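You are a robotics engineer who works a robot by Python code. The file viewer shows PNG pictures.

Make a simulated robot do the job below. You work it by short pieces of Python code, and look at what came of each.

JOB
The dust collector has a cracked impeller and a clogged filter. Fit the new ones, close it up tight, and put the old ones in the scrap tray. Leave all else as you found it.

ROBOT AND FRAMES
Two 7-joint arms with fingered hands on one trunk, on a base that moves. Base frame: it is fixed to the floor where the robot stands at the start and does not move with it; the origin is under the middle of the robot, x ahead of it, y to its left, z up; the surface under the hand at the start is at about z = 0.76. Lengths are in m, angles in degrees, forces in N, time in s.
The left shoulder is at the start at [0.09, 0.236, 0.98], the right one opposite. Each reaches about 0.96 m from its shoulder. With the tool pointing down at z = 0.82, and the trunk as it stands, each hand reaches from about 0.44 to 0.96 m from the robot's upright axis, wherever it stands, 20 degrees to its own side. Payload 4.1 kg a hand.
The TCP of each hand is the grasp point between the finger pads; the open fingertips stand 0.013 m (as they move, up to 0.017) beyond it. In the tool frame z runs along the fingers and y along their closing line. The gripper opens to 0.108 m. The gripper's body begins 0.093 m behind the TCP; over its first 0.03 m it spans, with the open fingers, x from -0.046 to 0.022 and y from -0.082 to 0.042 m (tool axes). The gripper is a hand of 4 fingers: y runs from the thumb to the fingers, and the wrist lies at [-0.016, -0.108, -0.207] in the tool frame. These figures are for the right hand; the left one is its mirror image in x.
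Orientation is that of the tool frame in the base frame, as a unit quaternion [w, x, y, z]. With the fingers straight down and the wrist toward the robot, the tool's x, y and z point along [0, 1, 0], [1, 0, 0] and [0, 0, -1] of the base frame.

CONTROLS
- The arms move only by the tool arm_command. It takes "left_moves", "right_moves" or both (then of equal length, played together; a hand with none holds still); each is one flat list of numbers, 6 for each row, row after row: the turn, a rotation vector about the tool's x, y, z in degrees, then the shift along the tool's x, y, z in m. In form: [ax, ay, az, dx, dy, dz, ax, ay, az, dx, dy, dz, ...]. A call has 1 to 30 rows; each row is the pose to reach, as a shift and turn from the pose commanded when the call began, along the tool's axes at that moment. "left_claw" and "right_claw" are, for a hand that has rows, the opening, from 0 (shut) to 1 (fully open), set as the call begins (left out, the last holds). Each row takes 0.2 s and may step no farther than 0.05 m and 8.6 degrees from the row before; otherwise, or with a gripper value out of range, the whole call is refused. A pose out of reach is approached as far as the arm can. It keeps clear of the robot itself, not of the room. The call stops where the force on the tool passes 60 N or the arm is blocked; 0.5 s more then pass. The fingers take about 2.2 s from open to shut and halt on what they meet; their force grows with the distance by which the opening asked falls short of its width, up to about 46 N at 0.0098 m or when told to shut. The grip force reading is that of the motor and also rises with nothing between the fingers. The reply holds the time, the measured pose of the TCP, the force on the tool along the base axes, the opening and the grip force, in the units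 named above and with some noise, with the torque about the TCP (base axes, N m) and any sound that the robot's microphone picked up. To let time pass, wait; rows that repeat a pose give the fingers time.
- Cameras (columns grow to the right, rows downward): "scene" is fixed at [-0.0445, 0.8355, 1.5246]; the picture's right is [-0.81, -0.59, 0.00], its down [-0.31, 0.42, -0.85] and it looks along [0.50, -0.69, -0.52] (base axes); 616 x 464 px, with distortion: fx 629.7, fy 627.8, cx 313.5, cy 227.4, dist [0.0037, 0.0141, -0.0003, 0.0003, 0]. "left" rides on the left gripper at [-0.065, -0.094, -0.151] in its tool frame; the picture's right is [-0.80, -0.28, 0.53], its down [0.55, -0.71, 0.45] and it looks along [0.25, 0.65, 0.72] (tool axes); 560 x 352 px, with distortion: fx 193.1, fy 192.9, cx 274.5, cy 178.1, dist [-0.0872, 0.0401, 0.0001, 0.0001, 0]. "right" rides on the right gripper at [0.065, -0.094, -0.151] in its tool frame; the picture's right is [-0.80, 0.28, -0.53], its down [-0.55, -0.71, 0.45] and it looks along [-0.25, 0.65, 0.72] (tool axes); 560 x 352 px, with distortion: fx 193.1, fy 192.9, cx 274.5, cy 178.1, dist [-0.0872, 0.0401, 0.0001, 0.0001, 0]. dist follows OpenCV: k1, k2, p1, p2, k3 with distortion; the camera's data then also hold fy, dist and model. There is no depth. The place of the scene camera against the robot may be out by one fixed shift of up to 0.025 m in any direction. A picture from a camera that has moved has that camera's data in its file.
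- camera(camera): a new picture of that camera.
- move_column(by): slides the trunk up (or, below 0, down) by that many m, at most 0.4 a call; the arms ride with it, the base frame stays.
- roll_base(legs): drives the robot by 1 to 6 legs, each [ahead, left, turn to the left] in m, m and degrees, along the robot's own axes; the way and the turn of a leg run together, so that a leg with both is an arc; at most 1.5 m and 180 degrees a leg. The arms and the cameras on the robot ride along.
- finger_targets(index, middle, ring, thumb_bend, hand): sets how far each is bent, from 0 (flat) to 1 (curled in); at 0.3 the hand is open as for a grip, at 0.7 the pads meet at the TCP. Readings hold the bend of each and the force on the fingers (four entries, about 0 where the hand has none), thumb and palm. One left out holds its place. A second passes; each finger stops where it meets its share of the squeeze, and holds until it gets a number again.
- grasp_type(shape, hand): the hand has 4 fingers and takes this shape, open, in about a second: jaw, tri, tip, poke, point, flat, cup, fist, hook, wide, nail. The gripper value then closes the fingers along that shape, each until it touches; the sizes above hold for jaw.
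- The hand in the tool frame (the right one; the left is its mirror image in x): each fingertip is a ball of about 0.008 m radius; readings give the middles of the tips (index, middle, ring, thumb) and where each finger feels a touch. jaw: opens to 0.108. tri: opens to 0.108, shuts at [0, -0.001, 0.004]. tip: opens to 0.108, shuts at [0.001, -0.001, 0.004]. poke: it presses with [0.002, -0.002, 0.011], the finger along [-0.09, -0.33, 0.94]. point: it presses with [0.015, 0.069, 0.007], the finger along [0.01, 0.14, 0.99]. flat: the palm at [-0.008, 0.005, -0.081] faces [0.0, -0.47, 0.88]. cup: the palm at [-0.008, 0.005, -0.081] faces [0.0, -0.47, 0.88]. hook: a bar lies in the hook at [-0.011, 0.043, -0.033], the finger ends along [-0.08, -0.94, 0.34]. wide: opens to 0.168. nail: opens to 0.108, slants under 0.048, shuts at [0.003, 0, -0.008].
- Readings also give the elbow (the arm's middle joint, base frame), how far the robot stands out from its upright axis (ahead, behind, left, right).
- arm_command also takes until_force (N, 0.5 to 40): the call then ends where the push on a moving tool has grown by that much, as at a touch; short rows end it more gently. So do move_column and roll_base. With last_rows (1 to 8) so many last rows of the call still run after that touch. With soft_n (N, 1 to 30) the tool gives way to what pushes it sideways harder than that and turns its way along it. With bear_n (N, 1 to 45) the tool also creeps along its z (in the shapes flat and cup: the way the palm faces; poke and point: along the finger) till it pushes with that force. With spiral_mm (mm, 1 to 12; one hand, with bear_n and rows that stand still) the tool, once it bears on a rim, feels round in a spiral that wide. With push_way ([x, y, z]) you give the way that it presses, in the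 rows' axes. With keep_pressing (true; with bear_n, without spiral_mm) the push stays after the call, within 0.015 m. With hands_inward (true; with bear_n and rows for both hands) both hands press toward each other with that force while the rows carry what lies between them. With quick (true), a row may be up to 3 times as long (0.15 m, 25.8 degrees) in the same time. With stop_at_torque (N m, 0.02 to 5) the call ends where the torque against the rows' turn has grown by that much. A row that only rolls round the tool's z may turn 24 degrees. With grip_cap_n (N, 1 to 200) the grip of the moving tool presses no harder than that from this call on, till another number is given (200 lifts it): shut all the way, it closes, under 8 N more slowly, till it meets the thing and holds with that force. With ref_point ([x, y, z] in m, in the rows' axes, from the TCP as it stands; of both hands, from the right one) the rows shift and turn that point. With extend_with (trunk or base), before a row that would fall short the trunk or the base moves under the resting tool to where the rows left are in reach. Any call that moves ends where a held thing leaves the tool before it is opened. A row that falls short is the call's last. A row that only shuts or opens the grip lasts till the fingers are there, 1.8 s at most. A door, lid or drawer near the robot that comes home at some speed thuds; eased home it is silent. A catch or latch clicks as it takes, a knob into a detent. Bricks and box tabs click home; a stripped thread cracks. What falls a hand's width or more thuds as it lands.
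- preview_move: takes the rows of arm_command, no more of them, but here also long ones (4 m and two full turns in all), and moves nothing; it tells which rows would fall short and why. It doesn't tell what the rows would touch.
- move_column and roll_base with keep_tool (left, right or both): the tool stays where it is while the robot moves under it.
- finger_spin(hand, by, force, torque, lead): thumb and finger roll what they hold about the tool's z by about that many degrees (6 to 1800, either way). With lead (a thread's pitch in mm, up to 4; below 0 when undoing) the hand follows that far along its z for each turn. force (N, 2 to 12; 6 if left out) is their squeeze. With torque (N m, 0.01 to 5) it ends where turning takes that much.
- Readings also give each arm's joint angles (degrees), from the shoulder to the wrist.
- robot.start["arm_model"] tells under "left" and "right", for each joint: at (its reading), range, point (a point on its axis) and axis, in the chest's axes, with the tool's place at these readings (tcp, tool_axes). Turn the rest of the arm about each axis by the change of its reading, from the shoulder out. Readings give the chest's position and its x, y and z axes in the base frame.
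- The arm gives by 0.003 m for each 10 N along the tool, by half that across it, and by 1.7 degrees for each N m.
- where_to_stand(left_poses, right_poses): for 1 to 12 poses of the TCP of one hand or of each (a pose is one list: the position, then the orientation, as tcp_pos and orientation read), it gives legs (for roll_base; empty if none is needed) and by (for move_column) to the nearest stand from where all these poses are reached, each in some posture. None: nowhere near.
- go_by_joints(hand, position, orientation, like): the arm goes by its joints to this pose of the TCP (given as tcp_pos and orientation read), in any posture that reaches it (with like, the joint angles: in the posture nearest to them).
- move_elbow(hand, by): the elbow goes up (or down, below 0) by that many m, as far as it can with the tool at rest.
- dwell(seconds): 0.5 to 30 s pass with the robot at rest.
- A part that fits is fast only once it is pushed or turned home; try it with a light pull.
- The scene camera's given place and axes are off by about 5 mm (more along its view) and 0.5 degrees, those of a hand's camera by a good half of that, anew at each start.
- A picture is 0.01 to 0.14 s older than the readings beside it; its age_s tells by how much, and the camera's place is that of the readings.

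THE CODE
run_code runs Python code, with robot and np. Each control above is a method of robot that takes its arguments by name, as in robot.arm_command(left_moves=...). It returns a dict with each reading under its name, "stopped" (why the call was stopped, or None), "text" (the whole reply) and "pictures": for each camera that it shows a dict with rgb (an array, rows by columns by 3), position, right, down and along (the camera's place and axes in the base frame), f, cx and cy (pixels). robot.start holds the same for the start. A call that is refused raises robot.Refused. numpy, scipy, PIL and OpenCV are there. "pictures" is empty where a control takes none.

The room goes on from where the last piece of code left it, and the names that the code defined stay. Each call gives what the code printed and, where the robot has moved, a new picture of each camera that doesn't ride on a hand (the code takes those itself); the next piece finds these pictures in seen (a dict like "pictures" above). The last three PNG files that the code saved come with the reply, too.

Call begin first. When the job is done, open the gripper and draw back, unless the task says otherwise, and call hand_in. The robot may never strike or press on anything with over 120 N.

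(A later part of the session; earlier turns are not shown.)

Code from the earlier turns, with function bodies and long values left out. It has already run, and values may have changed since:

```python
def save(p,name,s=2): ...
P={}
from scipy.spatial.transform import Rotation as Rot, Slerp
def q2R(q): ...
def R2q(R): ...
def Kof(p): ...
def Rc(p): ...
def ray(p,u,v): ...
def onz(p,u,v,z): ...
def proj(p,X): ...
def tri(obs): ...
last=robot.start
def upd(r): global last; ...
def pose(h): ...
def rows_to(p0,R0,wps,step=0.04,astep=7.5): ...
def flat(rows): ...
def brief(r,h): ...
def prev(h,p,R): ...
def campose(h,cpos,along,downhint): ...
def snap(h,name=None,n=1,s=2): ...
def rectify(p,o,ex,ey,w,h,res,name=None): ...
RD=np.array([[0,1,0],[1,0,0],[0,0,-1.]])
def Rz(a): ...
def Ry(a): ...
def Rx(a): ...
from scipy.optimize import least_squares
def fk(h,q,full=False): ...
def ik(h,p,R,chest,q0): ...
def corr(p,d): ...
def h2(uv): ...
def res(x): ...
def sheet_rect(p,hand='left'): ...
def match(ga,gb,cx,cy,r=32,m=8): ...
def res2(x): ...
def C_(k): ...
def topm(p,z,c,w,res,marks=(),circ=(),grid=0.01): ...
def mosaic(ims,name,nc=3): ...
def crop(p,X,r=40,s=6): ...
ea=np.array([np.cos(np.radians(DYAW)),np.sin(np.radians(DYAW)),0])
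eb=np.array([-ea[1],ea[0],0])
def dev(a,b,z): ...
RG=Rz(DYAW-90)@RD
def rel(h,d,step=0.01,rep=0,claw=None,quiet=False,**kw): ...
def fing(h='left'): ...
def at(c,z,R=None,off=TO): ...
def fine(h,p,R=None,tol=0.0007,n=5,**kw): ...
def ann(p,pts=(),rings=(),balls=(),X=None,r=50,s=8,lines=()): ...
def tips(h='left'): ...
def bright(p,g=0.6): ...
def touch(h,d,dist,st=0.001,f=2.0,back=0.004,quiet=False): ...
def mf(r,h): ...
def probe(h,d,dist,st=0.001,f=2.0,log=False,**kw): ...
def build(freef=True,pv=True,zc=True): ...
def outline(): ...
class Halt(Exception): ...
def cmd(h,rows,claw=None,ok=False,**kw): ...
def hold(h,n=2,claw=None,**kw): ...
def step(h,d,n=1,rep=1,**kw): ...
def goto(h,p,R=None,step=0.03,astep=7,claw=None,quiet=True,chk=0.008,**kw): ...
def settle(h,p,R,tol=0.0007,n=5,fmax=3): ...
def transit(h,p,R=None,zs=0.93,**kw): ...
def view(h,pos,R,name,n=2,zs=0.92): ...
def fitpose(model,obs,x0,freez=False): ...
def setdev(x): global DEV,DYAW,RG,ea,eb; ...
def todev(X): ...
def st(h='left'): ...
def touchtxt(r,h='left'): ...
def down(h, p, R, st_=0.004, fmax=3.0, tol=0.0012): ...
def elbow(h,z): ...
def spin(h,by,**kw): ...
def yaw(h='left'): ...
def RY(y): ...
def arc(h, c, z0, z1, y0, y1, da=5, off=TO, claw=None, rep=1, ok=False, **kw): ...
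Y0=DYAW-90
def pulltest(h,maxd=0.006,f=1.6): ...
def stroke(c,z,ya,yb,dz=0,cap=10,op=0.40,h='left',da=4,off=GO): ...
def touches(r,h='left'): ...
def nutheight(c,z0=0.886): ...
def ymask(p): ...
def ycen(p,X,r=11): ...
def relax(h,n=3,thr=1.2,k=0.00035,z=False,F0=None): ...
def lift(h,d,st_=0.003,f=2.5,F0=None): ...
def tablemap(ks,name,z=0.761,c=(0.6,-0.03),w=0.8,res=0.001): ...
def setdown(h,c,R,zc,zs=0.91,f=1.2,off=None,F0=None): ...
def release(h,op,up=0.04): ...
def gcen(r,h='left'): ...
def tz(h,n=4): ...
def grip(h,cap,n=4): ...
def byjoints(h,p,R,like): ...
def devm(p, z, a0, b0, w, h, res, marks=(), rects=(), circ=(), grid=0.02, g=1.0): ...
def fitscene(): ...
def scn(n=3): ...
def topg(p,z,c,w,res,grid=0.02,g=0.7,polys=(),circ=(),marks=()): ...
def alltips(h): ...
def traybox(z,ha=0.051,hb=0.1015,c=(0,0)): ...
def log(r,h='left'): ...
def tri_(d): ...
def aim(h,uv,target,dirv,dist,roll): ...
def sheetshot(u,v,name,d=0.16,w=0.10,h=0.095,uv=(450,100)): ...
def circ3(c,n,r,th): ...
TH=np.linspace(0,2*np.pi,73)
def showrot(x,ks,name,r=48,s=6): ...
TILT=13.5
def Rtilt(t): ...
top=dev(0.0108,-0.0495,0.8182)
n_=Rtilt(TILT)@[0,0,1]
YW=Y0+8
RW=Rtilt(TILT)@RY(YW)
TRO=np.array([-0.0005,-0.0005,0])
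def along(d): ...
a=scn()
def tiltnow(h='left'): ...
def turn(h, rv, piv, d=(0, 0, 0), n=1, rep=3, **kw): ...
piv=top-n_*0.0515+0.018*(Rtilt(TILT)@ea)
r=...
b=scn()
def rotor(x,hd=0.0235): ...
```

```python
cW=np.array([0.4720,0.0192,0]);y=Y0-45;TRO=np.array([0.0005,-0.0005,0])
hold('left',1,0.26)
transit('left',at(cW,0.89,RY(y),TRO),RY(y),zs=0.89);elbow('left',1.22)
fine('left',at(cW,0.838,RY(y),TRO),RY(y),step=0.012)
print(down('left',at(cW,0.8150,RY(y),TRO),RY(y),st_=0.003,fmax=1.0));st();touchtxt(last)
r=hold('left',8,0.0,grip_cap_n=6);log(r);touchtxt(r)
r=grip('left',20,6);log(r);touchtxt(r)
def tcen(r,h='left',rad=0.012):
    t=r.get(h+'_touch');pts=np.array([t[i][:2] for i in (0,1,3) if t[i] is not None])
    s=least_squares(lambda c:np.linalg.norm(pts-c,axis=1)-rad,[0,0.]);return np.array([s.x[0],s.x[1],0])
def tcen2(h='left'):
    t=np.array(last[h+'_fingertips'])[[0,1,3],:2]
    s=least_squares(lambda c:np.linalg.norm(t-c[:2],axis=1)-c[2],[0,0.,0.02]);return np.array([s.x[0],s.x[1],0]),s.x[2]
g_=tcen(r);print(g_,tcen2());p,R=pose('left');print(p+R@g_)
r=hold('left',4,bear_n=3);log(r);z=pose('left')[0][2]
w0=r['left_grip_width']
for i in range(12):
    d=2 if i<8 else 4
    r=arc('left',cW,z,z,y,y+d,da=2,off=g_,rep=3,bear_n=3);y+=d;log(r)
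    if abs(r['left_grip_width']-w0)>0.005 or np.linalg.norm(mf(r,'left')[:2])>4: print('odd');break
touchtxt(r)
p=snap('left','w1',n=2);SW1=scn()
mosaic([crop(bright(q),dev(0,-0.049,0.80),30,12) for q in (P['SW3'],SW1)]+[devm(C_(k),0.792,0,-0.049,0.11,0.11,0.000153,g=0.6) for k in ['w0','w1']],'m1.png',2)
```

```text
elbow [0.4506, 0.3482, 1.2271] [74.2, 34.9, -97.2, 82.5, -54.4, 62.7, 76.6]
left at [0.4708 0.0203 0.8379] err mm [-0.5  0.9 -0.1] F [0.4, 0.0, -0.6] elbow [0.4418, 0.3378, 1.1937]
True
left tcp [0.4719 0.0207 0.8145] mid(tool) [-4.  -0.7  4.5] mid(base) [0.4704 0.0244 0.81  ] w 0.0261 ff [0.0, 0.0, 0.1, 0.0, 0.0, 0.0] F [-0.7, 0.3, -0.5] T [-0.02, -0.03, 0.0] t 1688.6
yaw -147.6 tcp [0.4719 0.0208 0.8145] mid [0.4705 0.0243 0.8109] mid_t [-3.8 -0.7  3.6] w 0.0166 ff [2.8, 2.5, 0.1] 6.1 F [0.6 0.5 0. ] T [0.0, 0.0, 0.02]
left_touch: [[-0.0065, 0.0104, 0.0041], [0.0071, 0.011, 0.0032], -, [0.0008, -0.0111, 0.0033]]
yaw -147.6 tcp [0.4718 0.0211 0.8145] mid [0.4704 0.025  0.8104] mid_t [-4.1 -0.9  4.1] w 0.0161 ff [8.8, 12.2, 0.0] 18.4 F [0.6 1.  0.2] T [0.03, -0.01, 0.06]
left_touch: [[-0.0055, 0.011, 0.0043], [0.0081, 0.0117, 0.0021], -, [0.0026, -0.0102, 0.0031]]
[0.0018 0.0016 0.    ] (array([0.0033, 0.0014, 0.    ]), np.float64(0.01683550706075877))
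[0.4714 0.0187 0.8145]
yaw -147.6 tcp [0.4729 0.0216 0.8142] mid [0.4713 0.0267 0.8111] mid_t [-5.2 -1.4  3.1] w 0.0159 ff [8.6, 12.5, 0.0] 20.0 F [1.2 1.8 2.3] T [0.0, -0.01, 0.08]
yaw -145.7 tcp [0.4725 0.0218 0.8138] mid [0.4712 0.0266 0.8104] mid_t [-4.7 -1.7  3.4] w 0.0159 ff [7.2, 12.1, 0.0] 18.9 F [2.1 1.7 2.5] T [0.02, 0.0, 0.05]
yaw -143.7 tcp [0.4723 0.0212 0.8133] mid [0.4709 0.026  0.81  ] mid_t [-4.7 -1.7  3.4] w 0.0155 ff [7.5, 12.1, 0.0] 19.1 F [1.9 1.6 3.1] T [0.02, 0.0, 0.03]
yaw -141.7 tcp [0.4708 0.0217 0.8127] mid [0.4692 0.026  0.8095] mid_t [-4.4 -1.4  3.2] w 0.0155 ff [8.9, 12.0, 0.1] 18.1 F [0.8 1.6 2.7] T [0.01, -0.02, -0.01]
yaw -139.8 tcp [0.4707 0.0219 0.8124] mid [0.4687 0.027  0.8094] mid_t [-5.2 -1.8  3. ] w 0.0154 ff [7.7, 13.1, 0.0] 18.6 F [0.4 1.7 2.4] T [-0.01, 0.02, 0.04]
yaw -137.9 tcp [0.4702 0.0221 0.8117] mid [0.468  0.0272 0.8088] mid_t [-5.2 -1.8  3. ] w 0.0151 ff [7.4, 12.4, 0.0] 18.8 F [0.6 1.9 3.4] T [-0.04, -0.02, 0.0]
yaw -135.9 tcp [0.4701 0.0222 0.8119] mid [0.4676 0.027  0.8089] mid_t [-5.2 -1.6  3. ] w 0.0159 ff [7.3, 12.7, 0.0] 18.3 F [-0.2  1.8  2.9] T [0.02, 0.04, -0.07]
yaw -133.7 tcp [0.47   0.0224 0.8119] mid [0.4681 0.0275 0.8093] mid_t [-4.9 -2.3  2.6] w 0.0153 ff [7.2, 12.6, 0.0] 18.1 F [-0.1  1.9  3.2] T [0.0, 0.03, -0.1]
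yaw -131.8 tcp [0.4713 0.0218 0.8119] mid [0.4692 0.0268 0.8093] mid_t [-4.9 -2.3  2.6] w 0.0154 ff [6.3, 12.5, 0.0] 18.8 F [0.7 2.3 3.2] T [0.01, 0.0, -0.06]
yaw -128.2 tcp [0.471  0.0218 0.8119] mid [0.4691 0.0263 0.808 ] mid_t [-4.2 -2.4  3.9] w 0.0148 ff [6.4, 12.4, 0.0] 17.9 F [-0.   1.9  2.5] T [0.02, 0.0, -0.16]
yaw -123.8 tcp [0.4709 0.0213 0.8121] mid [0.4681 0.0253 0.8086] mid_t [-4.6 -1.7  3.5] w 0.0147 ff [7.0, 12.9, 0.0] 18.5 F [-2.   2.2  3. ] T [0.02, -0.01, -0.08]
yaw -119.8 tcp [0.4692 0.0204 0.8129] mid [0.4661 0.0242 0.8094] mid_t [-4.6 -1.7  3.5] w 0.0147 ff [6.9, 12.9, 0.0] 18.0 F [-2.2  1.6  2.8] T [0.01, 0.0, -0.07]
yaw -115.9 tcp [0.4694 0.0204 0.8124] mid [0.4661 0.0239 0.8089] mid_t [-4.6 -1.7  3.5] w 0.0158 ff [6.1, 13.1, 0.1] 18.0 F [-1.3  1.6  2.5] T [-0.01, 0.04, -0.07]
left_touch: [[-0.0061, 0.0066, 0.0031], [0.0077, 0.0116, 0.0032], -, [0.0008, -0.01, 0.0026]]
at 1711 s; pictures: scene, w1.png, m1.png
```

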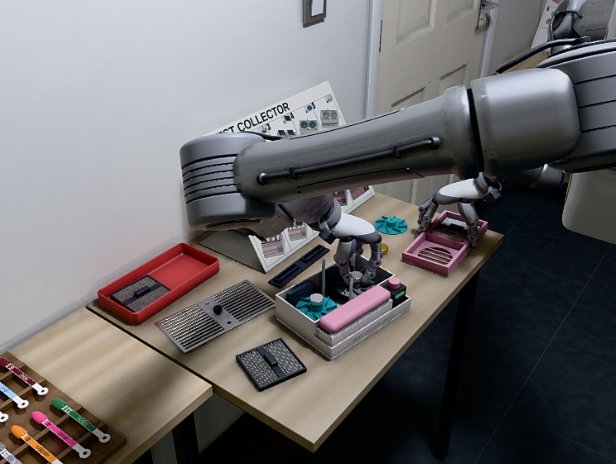

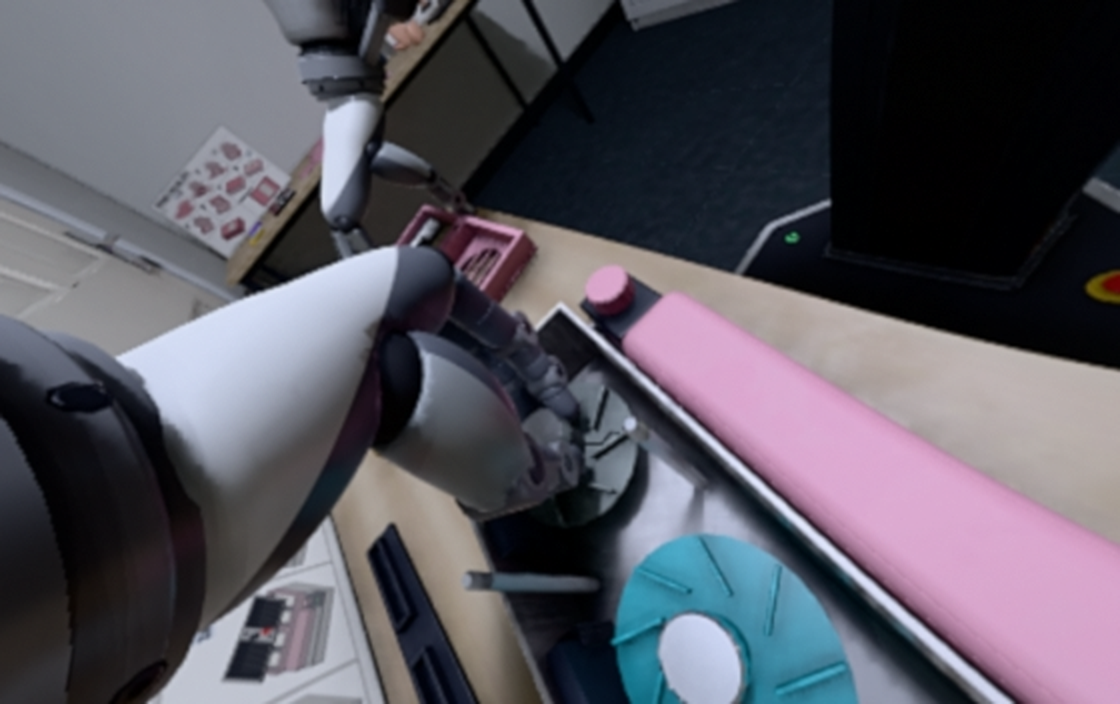

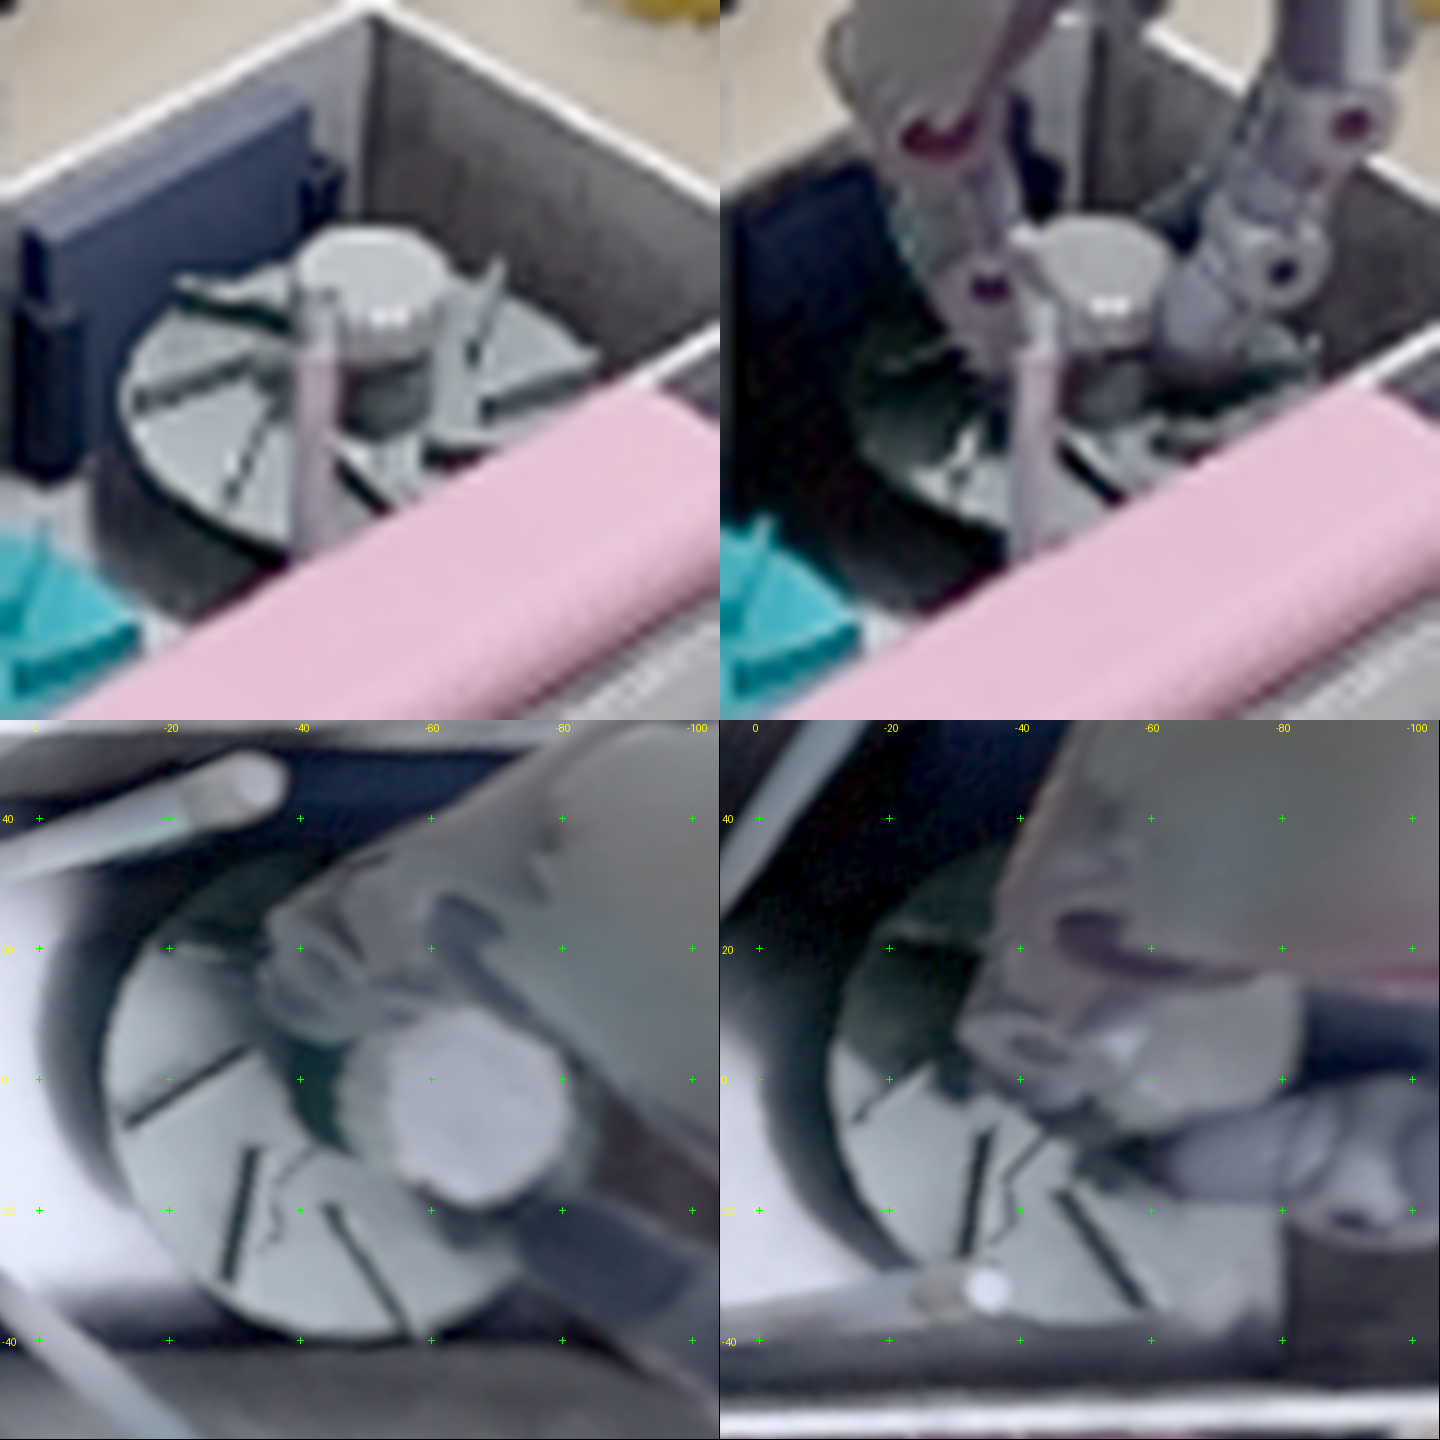

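```python
print(relax('left',thr=0.8,k=0.0005));log(last)
for i in range(7):
    r=arc('left',cW,z,z,y,y+8,da=2,off=g_,rep=3);y+=8;log(r);print('    Tz',tz('left').round(3),relax('left',thr=1.0,k=0.0005).round(1),last['left_joint angles'])
    if abs(r['left_grip_width']-w0)>0.005: print('odd');break
touchtxt(last)
p=snap('left','w1',n=2);SW1=scn()
mosaic([crop(bright(q),dev(0,-0.049,0.80),30,12) for q in (P['SW3'],SW1)]+[devm(C_(k),0.792,0,-0.049,0.11,0.11,0.000153,g=0.6) for k in ['w0','w1']],'m1.png',2)
```

```text
[-0.35  0.67  1.21]
yaw -115.9 tcp [0.4686 0.0227 0.8111] mid [0.4652 0.0259 0.8077] mid_t [-4.5 -1.4  3.4] w 0.0159 ff [4.4, 13.3, 0.0] 16.5 F [-0.4  0.7  1.2] T [-0.04, -0.02, -0.05]
yaw -107.8 tcp [0.4683 0.0222 0.8106] mid [0.4647 0.0254 0.8084] mid_t [-4.4 -2.   2.2] w 0.0169 ff [4.4, 13.1, 0.0] 16.1 F [-0.6  0.   1.6] T [-0.02, 0.0, -0.07]
    Tz -0.053 [-0.1 -0.1  1.4] [65.8, 39.7, -101.3, 87.6, -59.6, 31.7, 104.6]
yaw -99.8 tcp [0.4682 0.0219 0.8107] mid [0.4642 0.0244 0.8073] mid_t [-4.4 -1.8  3.4] w 0.016 ff [4.2, 14.1, 0.0] 16.1 F [-0.6 -0.7 -0. ] T [-0.04, 0.0, -0.07]
    Tz -0.055 [0.3 0.1 0. ] [67.7, 40.6, -104.5, 90.4, -62.0, 24.3, 114.5]
yaw -91.7 tcp [0.4683 0.02   0.812 ] mid [0.4628 0.0219 0.8096] mid_t [-5.6 -1.7  2.4] w 0.0162 ff [2.7, 13.7, 0.0] 15.9 F [-0.3  0.2  1.4] T [-0.05, 0.0, -0.07]
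    Tz -0.078 [-0.2  0.4  0.5] [70.9, 40.7, -109.6, 92.9, -64.7, 16.1, 126.0]
yaw -83.8 tcp [0.4684 0.0211 0.8109] mid [0.4634 0.0222 0.8082] mid_t [-4.9 -1.7  2.6] w 0.0165 ff [3.0, 14.9, 0.0] 15.9 F [ 0.1 -1.1  1.9] T [-0.02, 0.0, -0.08]
    Tz -0.05 [-0.2 -0.6 -0.2] [78.9, 38.1, -121.0, 95.4, -67.2, 3.6, 141.2]
yaw -75.7 tcp [0.4683 0.0182 0.8121] mid [0.4635 0.0184 0.8096] mid_t [-4.6 -1.3  2.4] w 0.0166 ff [3.4, 14.0, 0.0] 15.8 F [ 0.  -0.6  0.3] T [-0.02, 0.02, -0.03]
    Tz -0.02 [-0.3 -0.8 -0.2] [87.0, 32.7, -134.8, 98.4, -56.7, -11.3, 145.7]
yaw -67.6 tcp [0.4685 0.0189 0.8126] mid [0.4635 0.0188 0.8091] mid_t [-4.6 -1.8  3.4] w 0.016 ff [1.7, 10.7, 0.0] 11.3 F [-0.3 -0.4  0.4] T [-0.04, -0.02, 0.0]
    Tz -0.01 [-0.1 -0.9  0.2] [89.2, 30.3, -140.4, 103.0, -41.3, -21.8, 139.5]
yaw -59.6 tcp [0.4673 0.018  0.8117] mid [0.4623 0.0171 0.8084] mid_t [-4.8 -1.7  3.4] w 0.0166 ff [2.0, 13.0, 0.1] 11.8 F [ 1.  -1.2  0.5] T [-0.06, -0.03, -0.02]
    Tz -0.045 [ 0.1 -0.8  0. ] [87.9, 30.1, -140.7, 106.5, -29.0, -28.9, 133.2]
left_touch: [[-0.004, 0.0092, 0.0037], [0.0076, 0.0135, 0.0039], -, [0.0008, -0.0091, 0.0026]]
at 1761 s; pictures: scene, w1.png, m1.png
```

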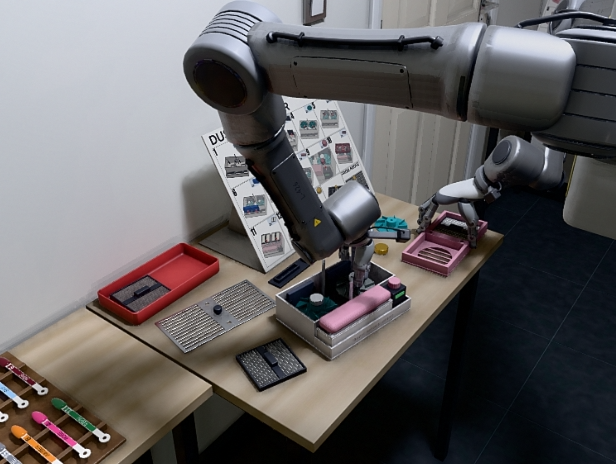

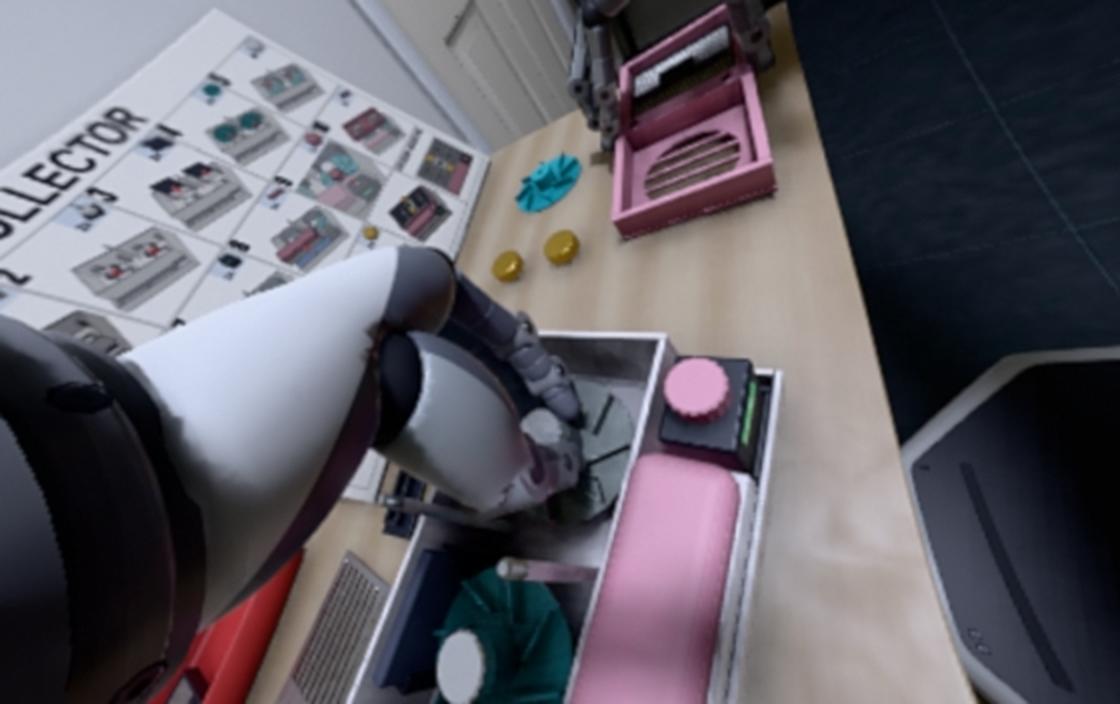

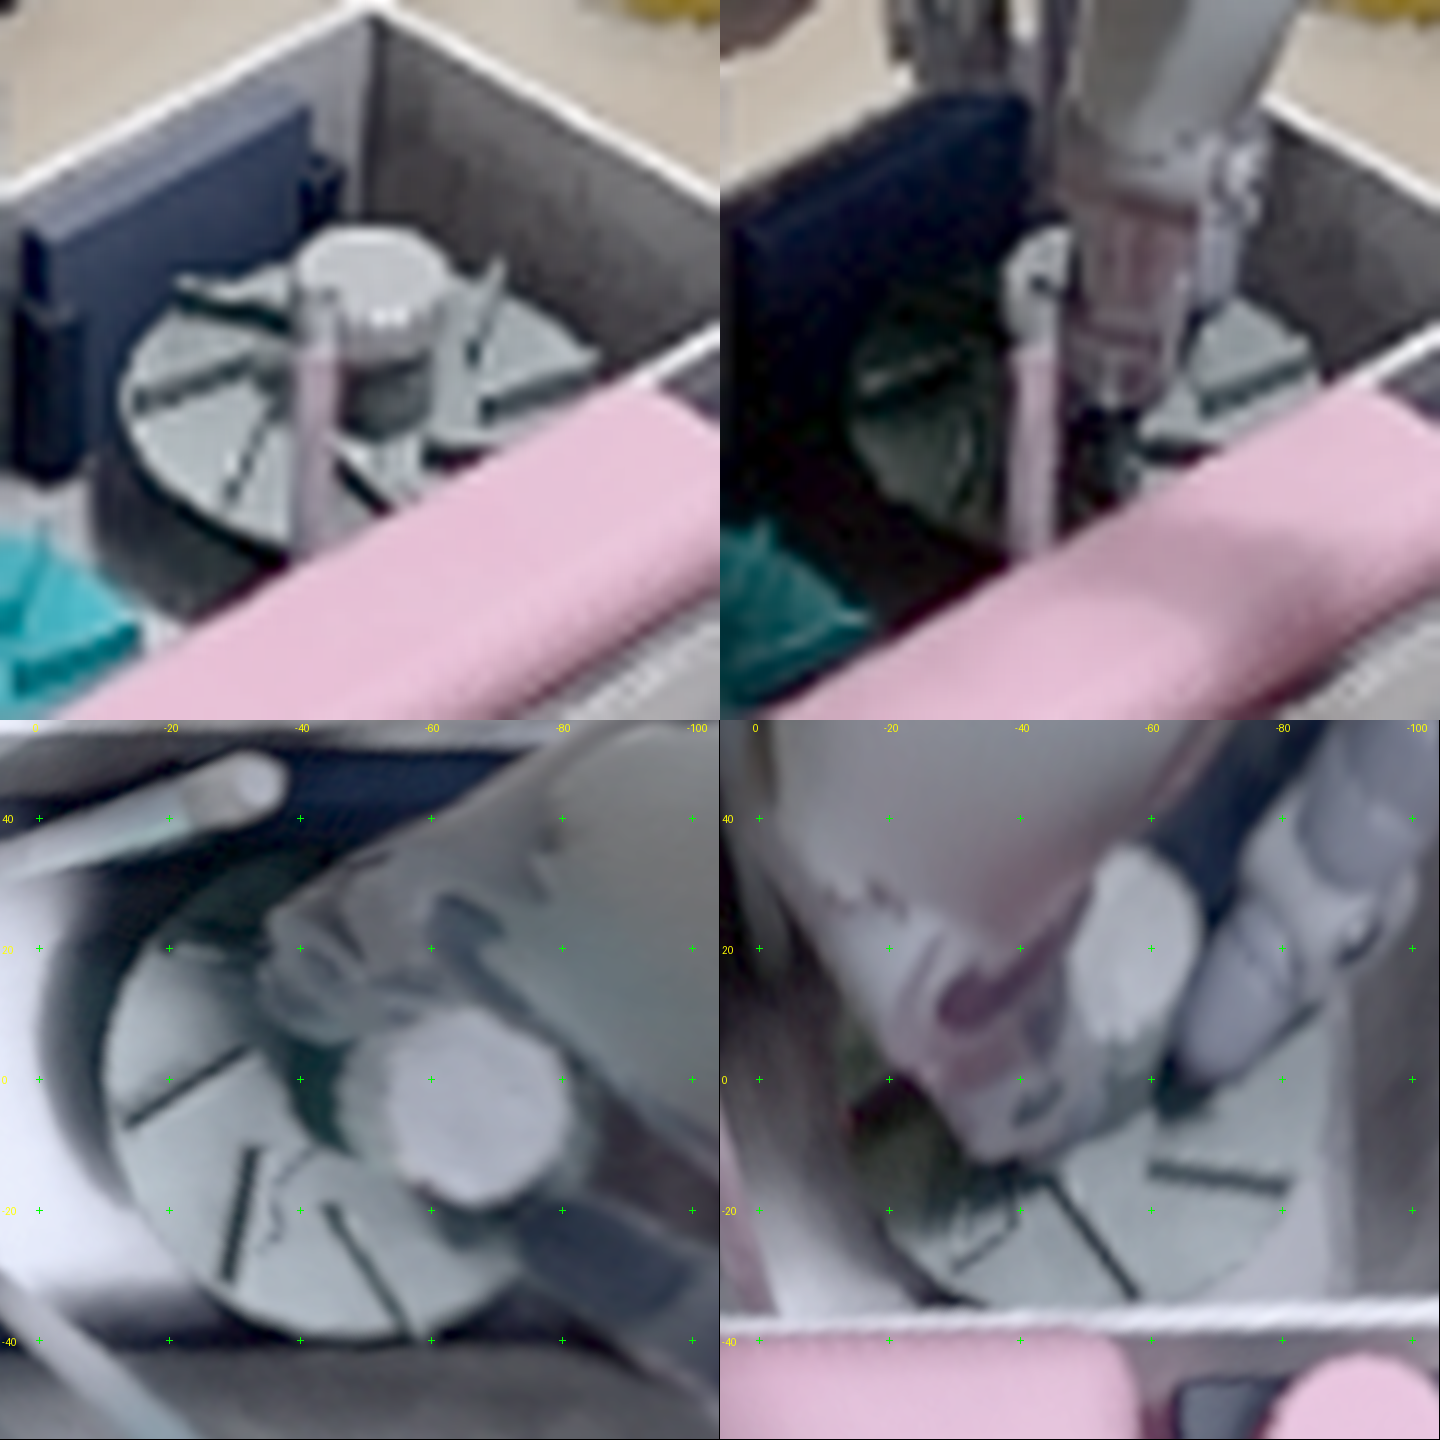

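```python
hold('left',2,0.26,ok=True);goto('left',pose('left')[0]+[0,0,0.03],step=0.006,ok=True);goto('left',pose('left')[0]+[0,0,0.06])
goto('left',[0.52,0.10,0.97],RY(-50));print(last['left_joint angles'])
elbow('left',1.15)
goto('left',at(cW,0.90,RG,TRO),RG);elbow('left',1.17)
SN0=scn(4)
```

```text
[103.7, 52.6, -140.7, 121.8, -14.9, -20.9, 121.7]
elbow [0.3201, 0.5068, 1.1552] [45.0, 55.7, -63.2, 132.5, 42.4, -60.3, 36.6]
elbow [0.392, 0.438, 1.1763] [58.4, 45.7, -77.5, 119.9, 78.9, -47.9, -22.7]
at 1771 s; pictures: scene
```

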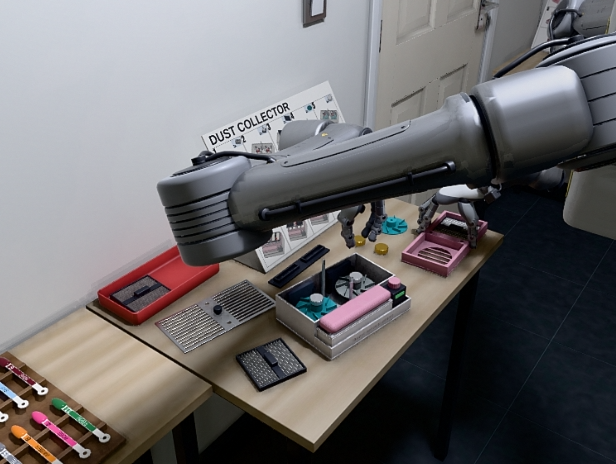

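```python
cW=np.array([0.4715,0.0188,0]);TRO=np.array([0.0008,0.0,0])
def back(c,z,ya,op,off,h='left'):
    hold(h,1,op,ok=True)
    y=yaw(h);p0,R0=pose(h);wps=[(at(c,z,RY(yy),off),RY(yy)) for yy in np.linspace(y,ya,int(abs(y-ya)/5)+2)[1:]]
    rows=rows_to(p0,R0,wps,0.03,7);cmd(h,rows+[rows[-1]])
    settle(h,at(c,z,RY(ya),off),RY(ya),tol=0.0008,n=5,fmax=2)
def stroke3(c,z,ya,yb,dz=0,cap=12,op=0.26,h='left',da=3.5,off=TRO,**kw):
    back(c,z,ya,op,off)
    r=grip(h,cap,5);w0=r[h+'_grip_width']
    t=r.get(h+'_touch')
    if t is None or any(t[i] is None for i in (0,1,3)): log(r);touchtxt(r);raise Halt('not three touches')
    g=(tcen(r)+tcen(hold(h,1)))/2;g[0]=(g[0]+off[0])/2
    ym=(ya+yb)/2
    r=arc(h,c,z,z+dz/2,ya,ym,da=da,off=g,rep=2,**kw);F1=mf(r,h)
    if abs(r[h+'_grip_width']-w0)>0.005 or np.linalg.norm(F1[:2])>3.5: log(r);raise Halt('odd grip')
    r=arc(h,c,z+dz/2,z+dz,ym,yb,da=da,off=g,rep=3,**kw);F2=mf(r,h)
    p,R=pose(h);print('g',(g*1000).round(1),'centre',(p+R@g).round(4),'w',w0,r[h+'_grip_width'],'F',F1.round(1),F2.round(1),'Tz',r[h+'_torque'][2],'ff',r[h+'_finger forces'][:2],r[h+'_finger forces'][4],'j6',r[h+'_joint angles'][5])
    if abs(r[h+'_grip_width']-w0)>0.005 or np.linalg.norm(F2[:2])>3.5: raise Halt('odd grip')
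    return r
fine('left',at(cW,0.838,RG,TRO),RG,step=0.012)
assert down('left',at(cW,0.8150,RG,TRO),RG,st_=0.003,fmax=1.0)
totW=70;zW=0.8150
for k in range(4):
    stroke3(cW,zW,Y0-48,Y0+48,dz=0.0002);totW+=96;zW+=0.0002
def liftlook():
    hold('left',2,0.26,ok=True);goto('left',pose('left')[0]+[0,0,0.03],step=0.006,ok=True);goto('left',at(cW,0.90,RY(yaw()),TRO));goto('left',at(cW,0.90,RG,TRO),RG);elbow('left',1.18)
    return scn(4)
SN1=liftlook()
mosaic([crop(bright(q),dev(0,-0.049,0.80),24,12) for q in (P['SW3'],SN0,SN1)],'m1.png',3)
```

```text
left at [0.4712 0.0173 0.8372] err mm [ 0.5 -1.7 -0.8] F [0.2, -0.5, -1.2] elbow [0.3845, 0.4283, 1.1379]
g [ 1.8 -2.1  0. ] centre [0.474  0.0201 0.8156] w 0.0128 0.0136 F [-0.3 -1.9 -0. ] [ 0.7 -2.  -0.2] Tz -0.02 ff [4.4, 8.5] 10.7 j6 -57.9
g [ 1.8 -3.1  0. ] centre [0.4737 0.0203 0.8134] w 0.0127 0.0134 F [-0.1 -1.1  0. ] [ 0.2 -0.7  0.1] Tz -0.03 ff [4.3, 8.3] 11.3 j6 -57.0
g [ 1.8 -3.2  0. ] centre [0.4744 0.0191 0.8155] w 0.0135 0.0123 F [ 0.1 -0.7 -0. ] [-0.2 -0.3 -0.3] Tz -0.03 ff [5.3, 7.8] 11.2 j6 -55.1
g [ 1.5 -2.1  0. ] centre [0.4745 0.0198 0.8172] w 0.0146 0.0152 F [-0.7 -0.8  0.3] [ 0.3 -0.7 -0.1] Tz -0.03 ff [4.7, 6.4] 9.4 j6 -54.2
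elbow [0.4027, 0.4361, 1.2071] [63.8, 46.9, -84.8, 119.9, 79.7, -41.3, -21.6]
at 1874 s; pictures: scene, m1.png
```

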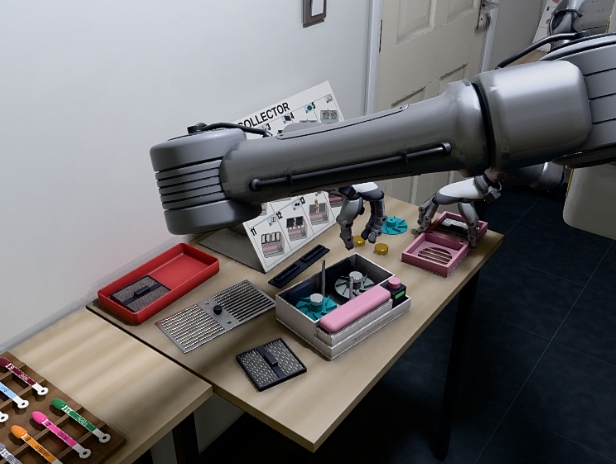

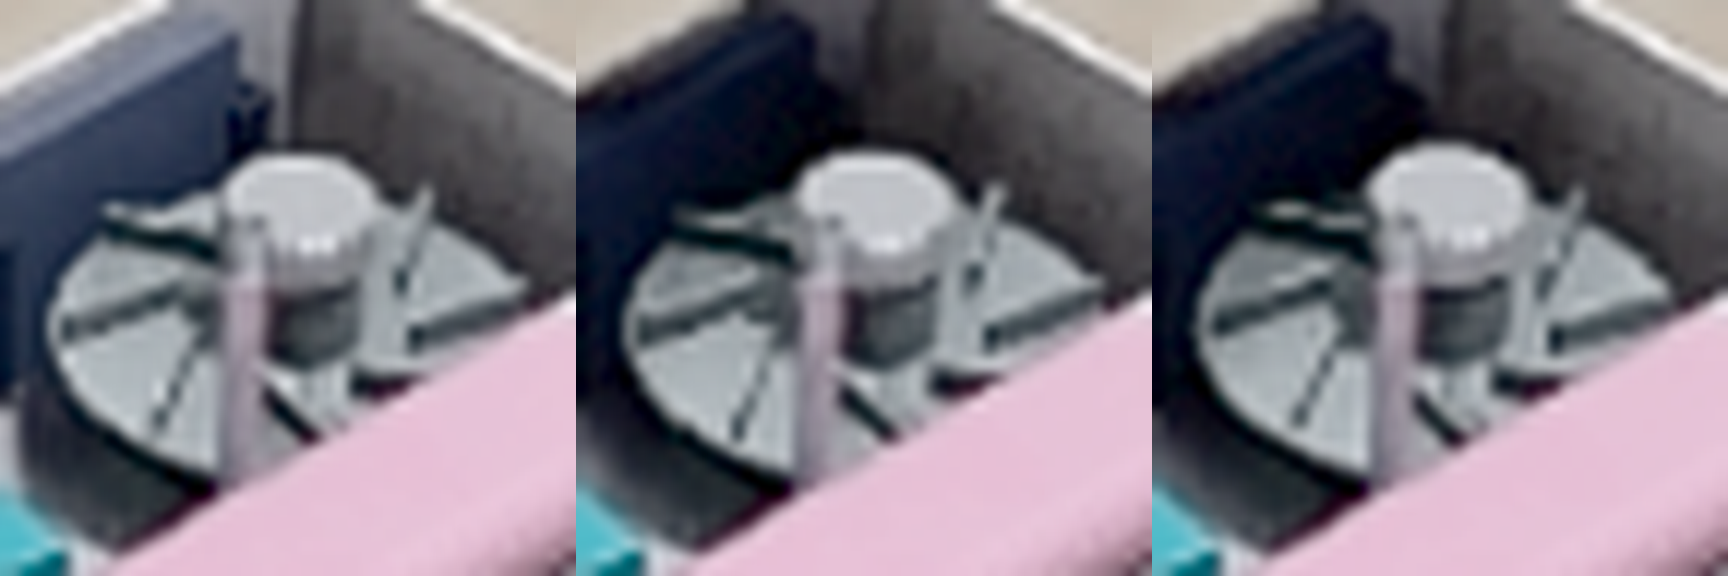

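```python
import inspect
print(pose('left'),pose('right'))
print(cW,zW,totW,TRO,Y0)
```

```text
(array([0.4694, 0.0186, 0.8986]), array([[ 0.9758, -0.2187,  0.0015],
       [-0.2186, -0.9758, -0.0042],
       [ 0.0024,  0.0038, -1.    ]])) (array([ 0.4144, -0.251 ,  0.7885]), array([[-0.0028,  1.    , -0.0028],
       [ 1.    ,  0.0028,  0.0028],
       [ 0.0028, -0.0028, -1.    ]]))
[0.4715 0.0188 0.    ] 0.8157999999999999 454 [0.0008 0.     0.    ] -102.69132851124886
at 1874 s; pictures: none, as the robot has not moved
```

```python
cW=np.array([0.4723,0.0192,0])
fine('left',at(cW,0.838,RG,TRO),RG)
down('left',at(cW,zW,RG,TRO),RG)
for i in range(3):
    r=stroke3(cW,zW,Y0-48,Y0+48,dz=0.0002);zW+=0.0002;totW+=96
print(totW,zW)
S=liftlook();P['SW4']=S;P['SW4']['h']='scene'
X=np.array([cW[0],cW[1],0.81])
mosaic([crop(SN0,X,32,9),crop(SN1,X,32,9),crop(S,X,32,9)],'m.png')
```

```text
left at [0.4716 0.0201 0.8379] err mm [ 0.1  0.7 -0.1] F [0.4, -0.3, -0.4] elbow [0.3953, 0.4268, 1.1675]
g [ 1.9 -2.   0. ] centre [0.4737 0.0197 0.8147] w 0.0178 0.018 F [-0.  -0.4  0. ] [-0.1 -0.5  0.3] Tz -0.04 ff [1.8, 4.8] 6.2 j6 -55.8
g [ 1.7 -1.1  0. ] centre [0.4746 0.0178 0.8161] w 0.0176 0.0169 F [0.  0.1 0. ] [ 0.2  0.3 -0.2] Tz 0.0 ff [2.9, 4.1] 5.9 j6 -54.1
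g [ 1.4 -1.9  0. ] centre [0.476  0.0202 0.8179] w 0.0155 0.0151 F [-0.  -0.8  0.1] [-0.1 -0.7  0.1] Tz -0.02 ff [5.0, 6.4] 9.9 j6 -53.0
742 0.8163999999999998
elbow [0.397, 0.4343, 1.1879] [60.2, 46.0, -79.8, 119.9, 78.5, -46.3, -21.4]
at 1971 s; pictures: scene, m.png
```

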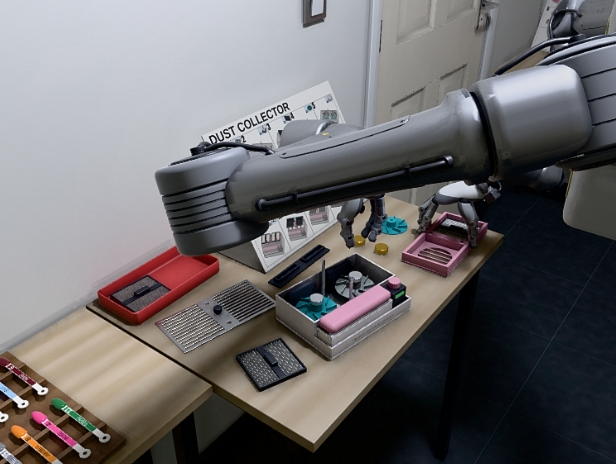

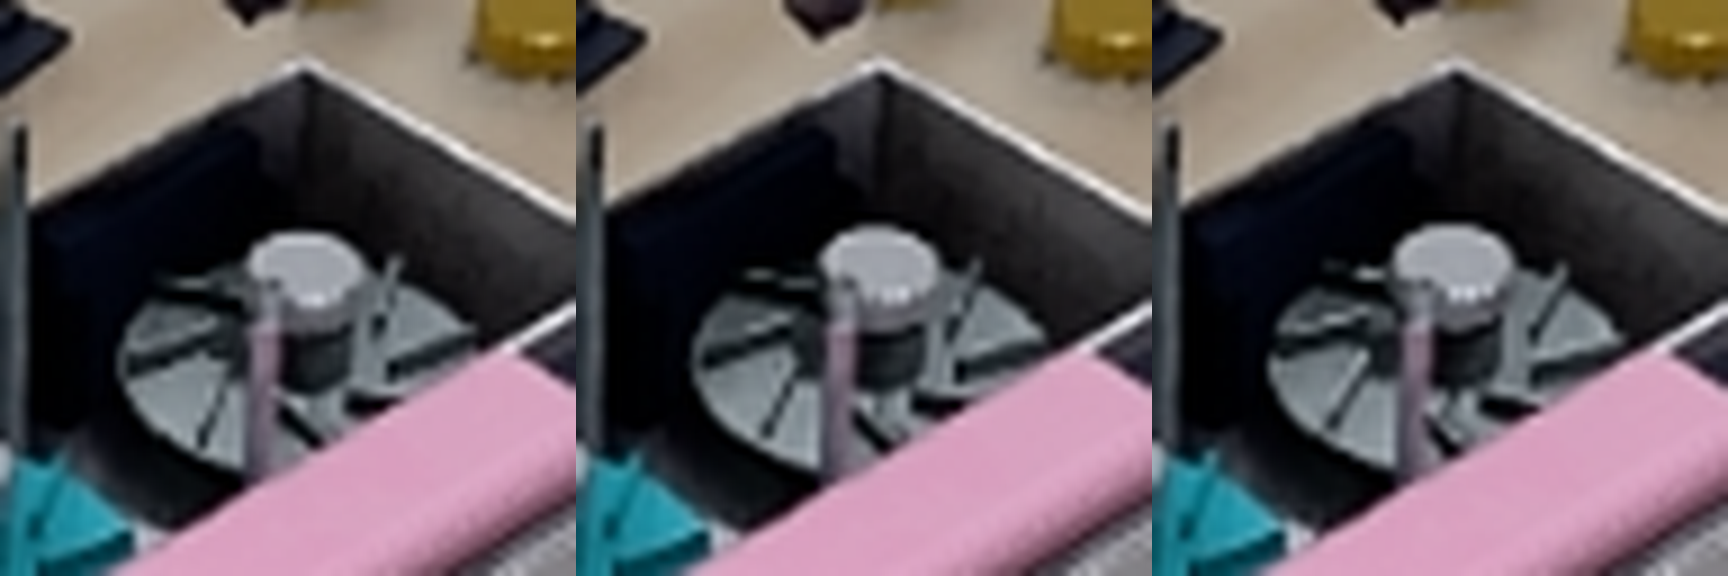

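```python
def wtop(p):
    u,v=proj(p,[cW[0],cW[1],0.816])[0]
    im=p['rgb'].astype(float);g=im.mean(2)
    u0=int(round(u));v0=int(round(v))
    col=g[v0-10:v0+6,u0-1:u0+3].mean(1)
    # top edge of the white disc, subpixel
    lo=col[:3].mean();hi=col[8:11].mean()
    return v0-10+np.sum(1-np.clip((col[:9]-lo)/(hi-lo),0,1)),col.round()
for p in (SN0,SN1,S): print(wtop(p))
p=view('left',[0.535,0.065,0.885],Rz(-75)@Ry(-3)@RD,'w6',n=3,zs=0.9)
p=view('left',[0.555,0.03,0.875],Rz(-40)@Ry(12)@RD,'w7',n=3,zs=0.885)
X=np.array([cW[0],cW[1],0.805])
mosaic([crop(bright(C_(k),0.7),X,48,6) for k in ['i3','i4','j3','j4','w7','w6']],'m.png')
```

```text
(np.float64(271.84156637327106), array([ 10.,  10.,   9.,   8.,   4.,  34., 183., 168., 165., 164., 165., 165., 172., 171., 109.,  94.]))
(np.float64(271.31608775137113), array([ 15.,  13.,  11.,   8.,  13., 114., 174., 165., 164., 165., 165., 166., 174., 139., 100.,  97.]))
(np.float64(271.0267600574713), array([ 11.,  10.,   9.,   6.,  18., 151., 172., 165., 164., 165., 165., 167., 179., 130.,  95.,  97.]))
at 1977 s; pictures: scene, w6.png, w7.png, m.png
```

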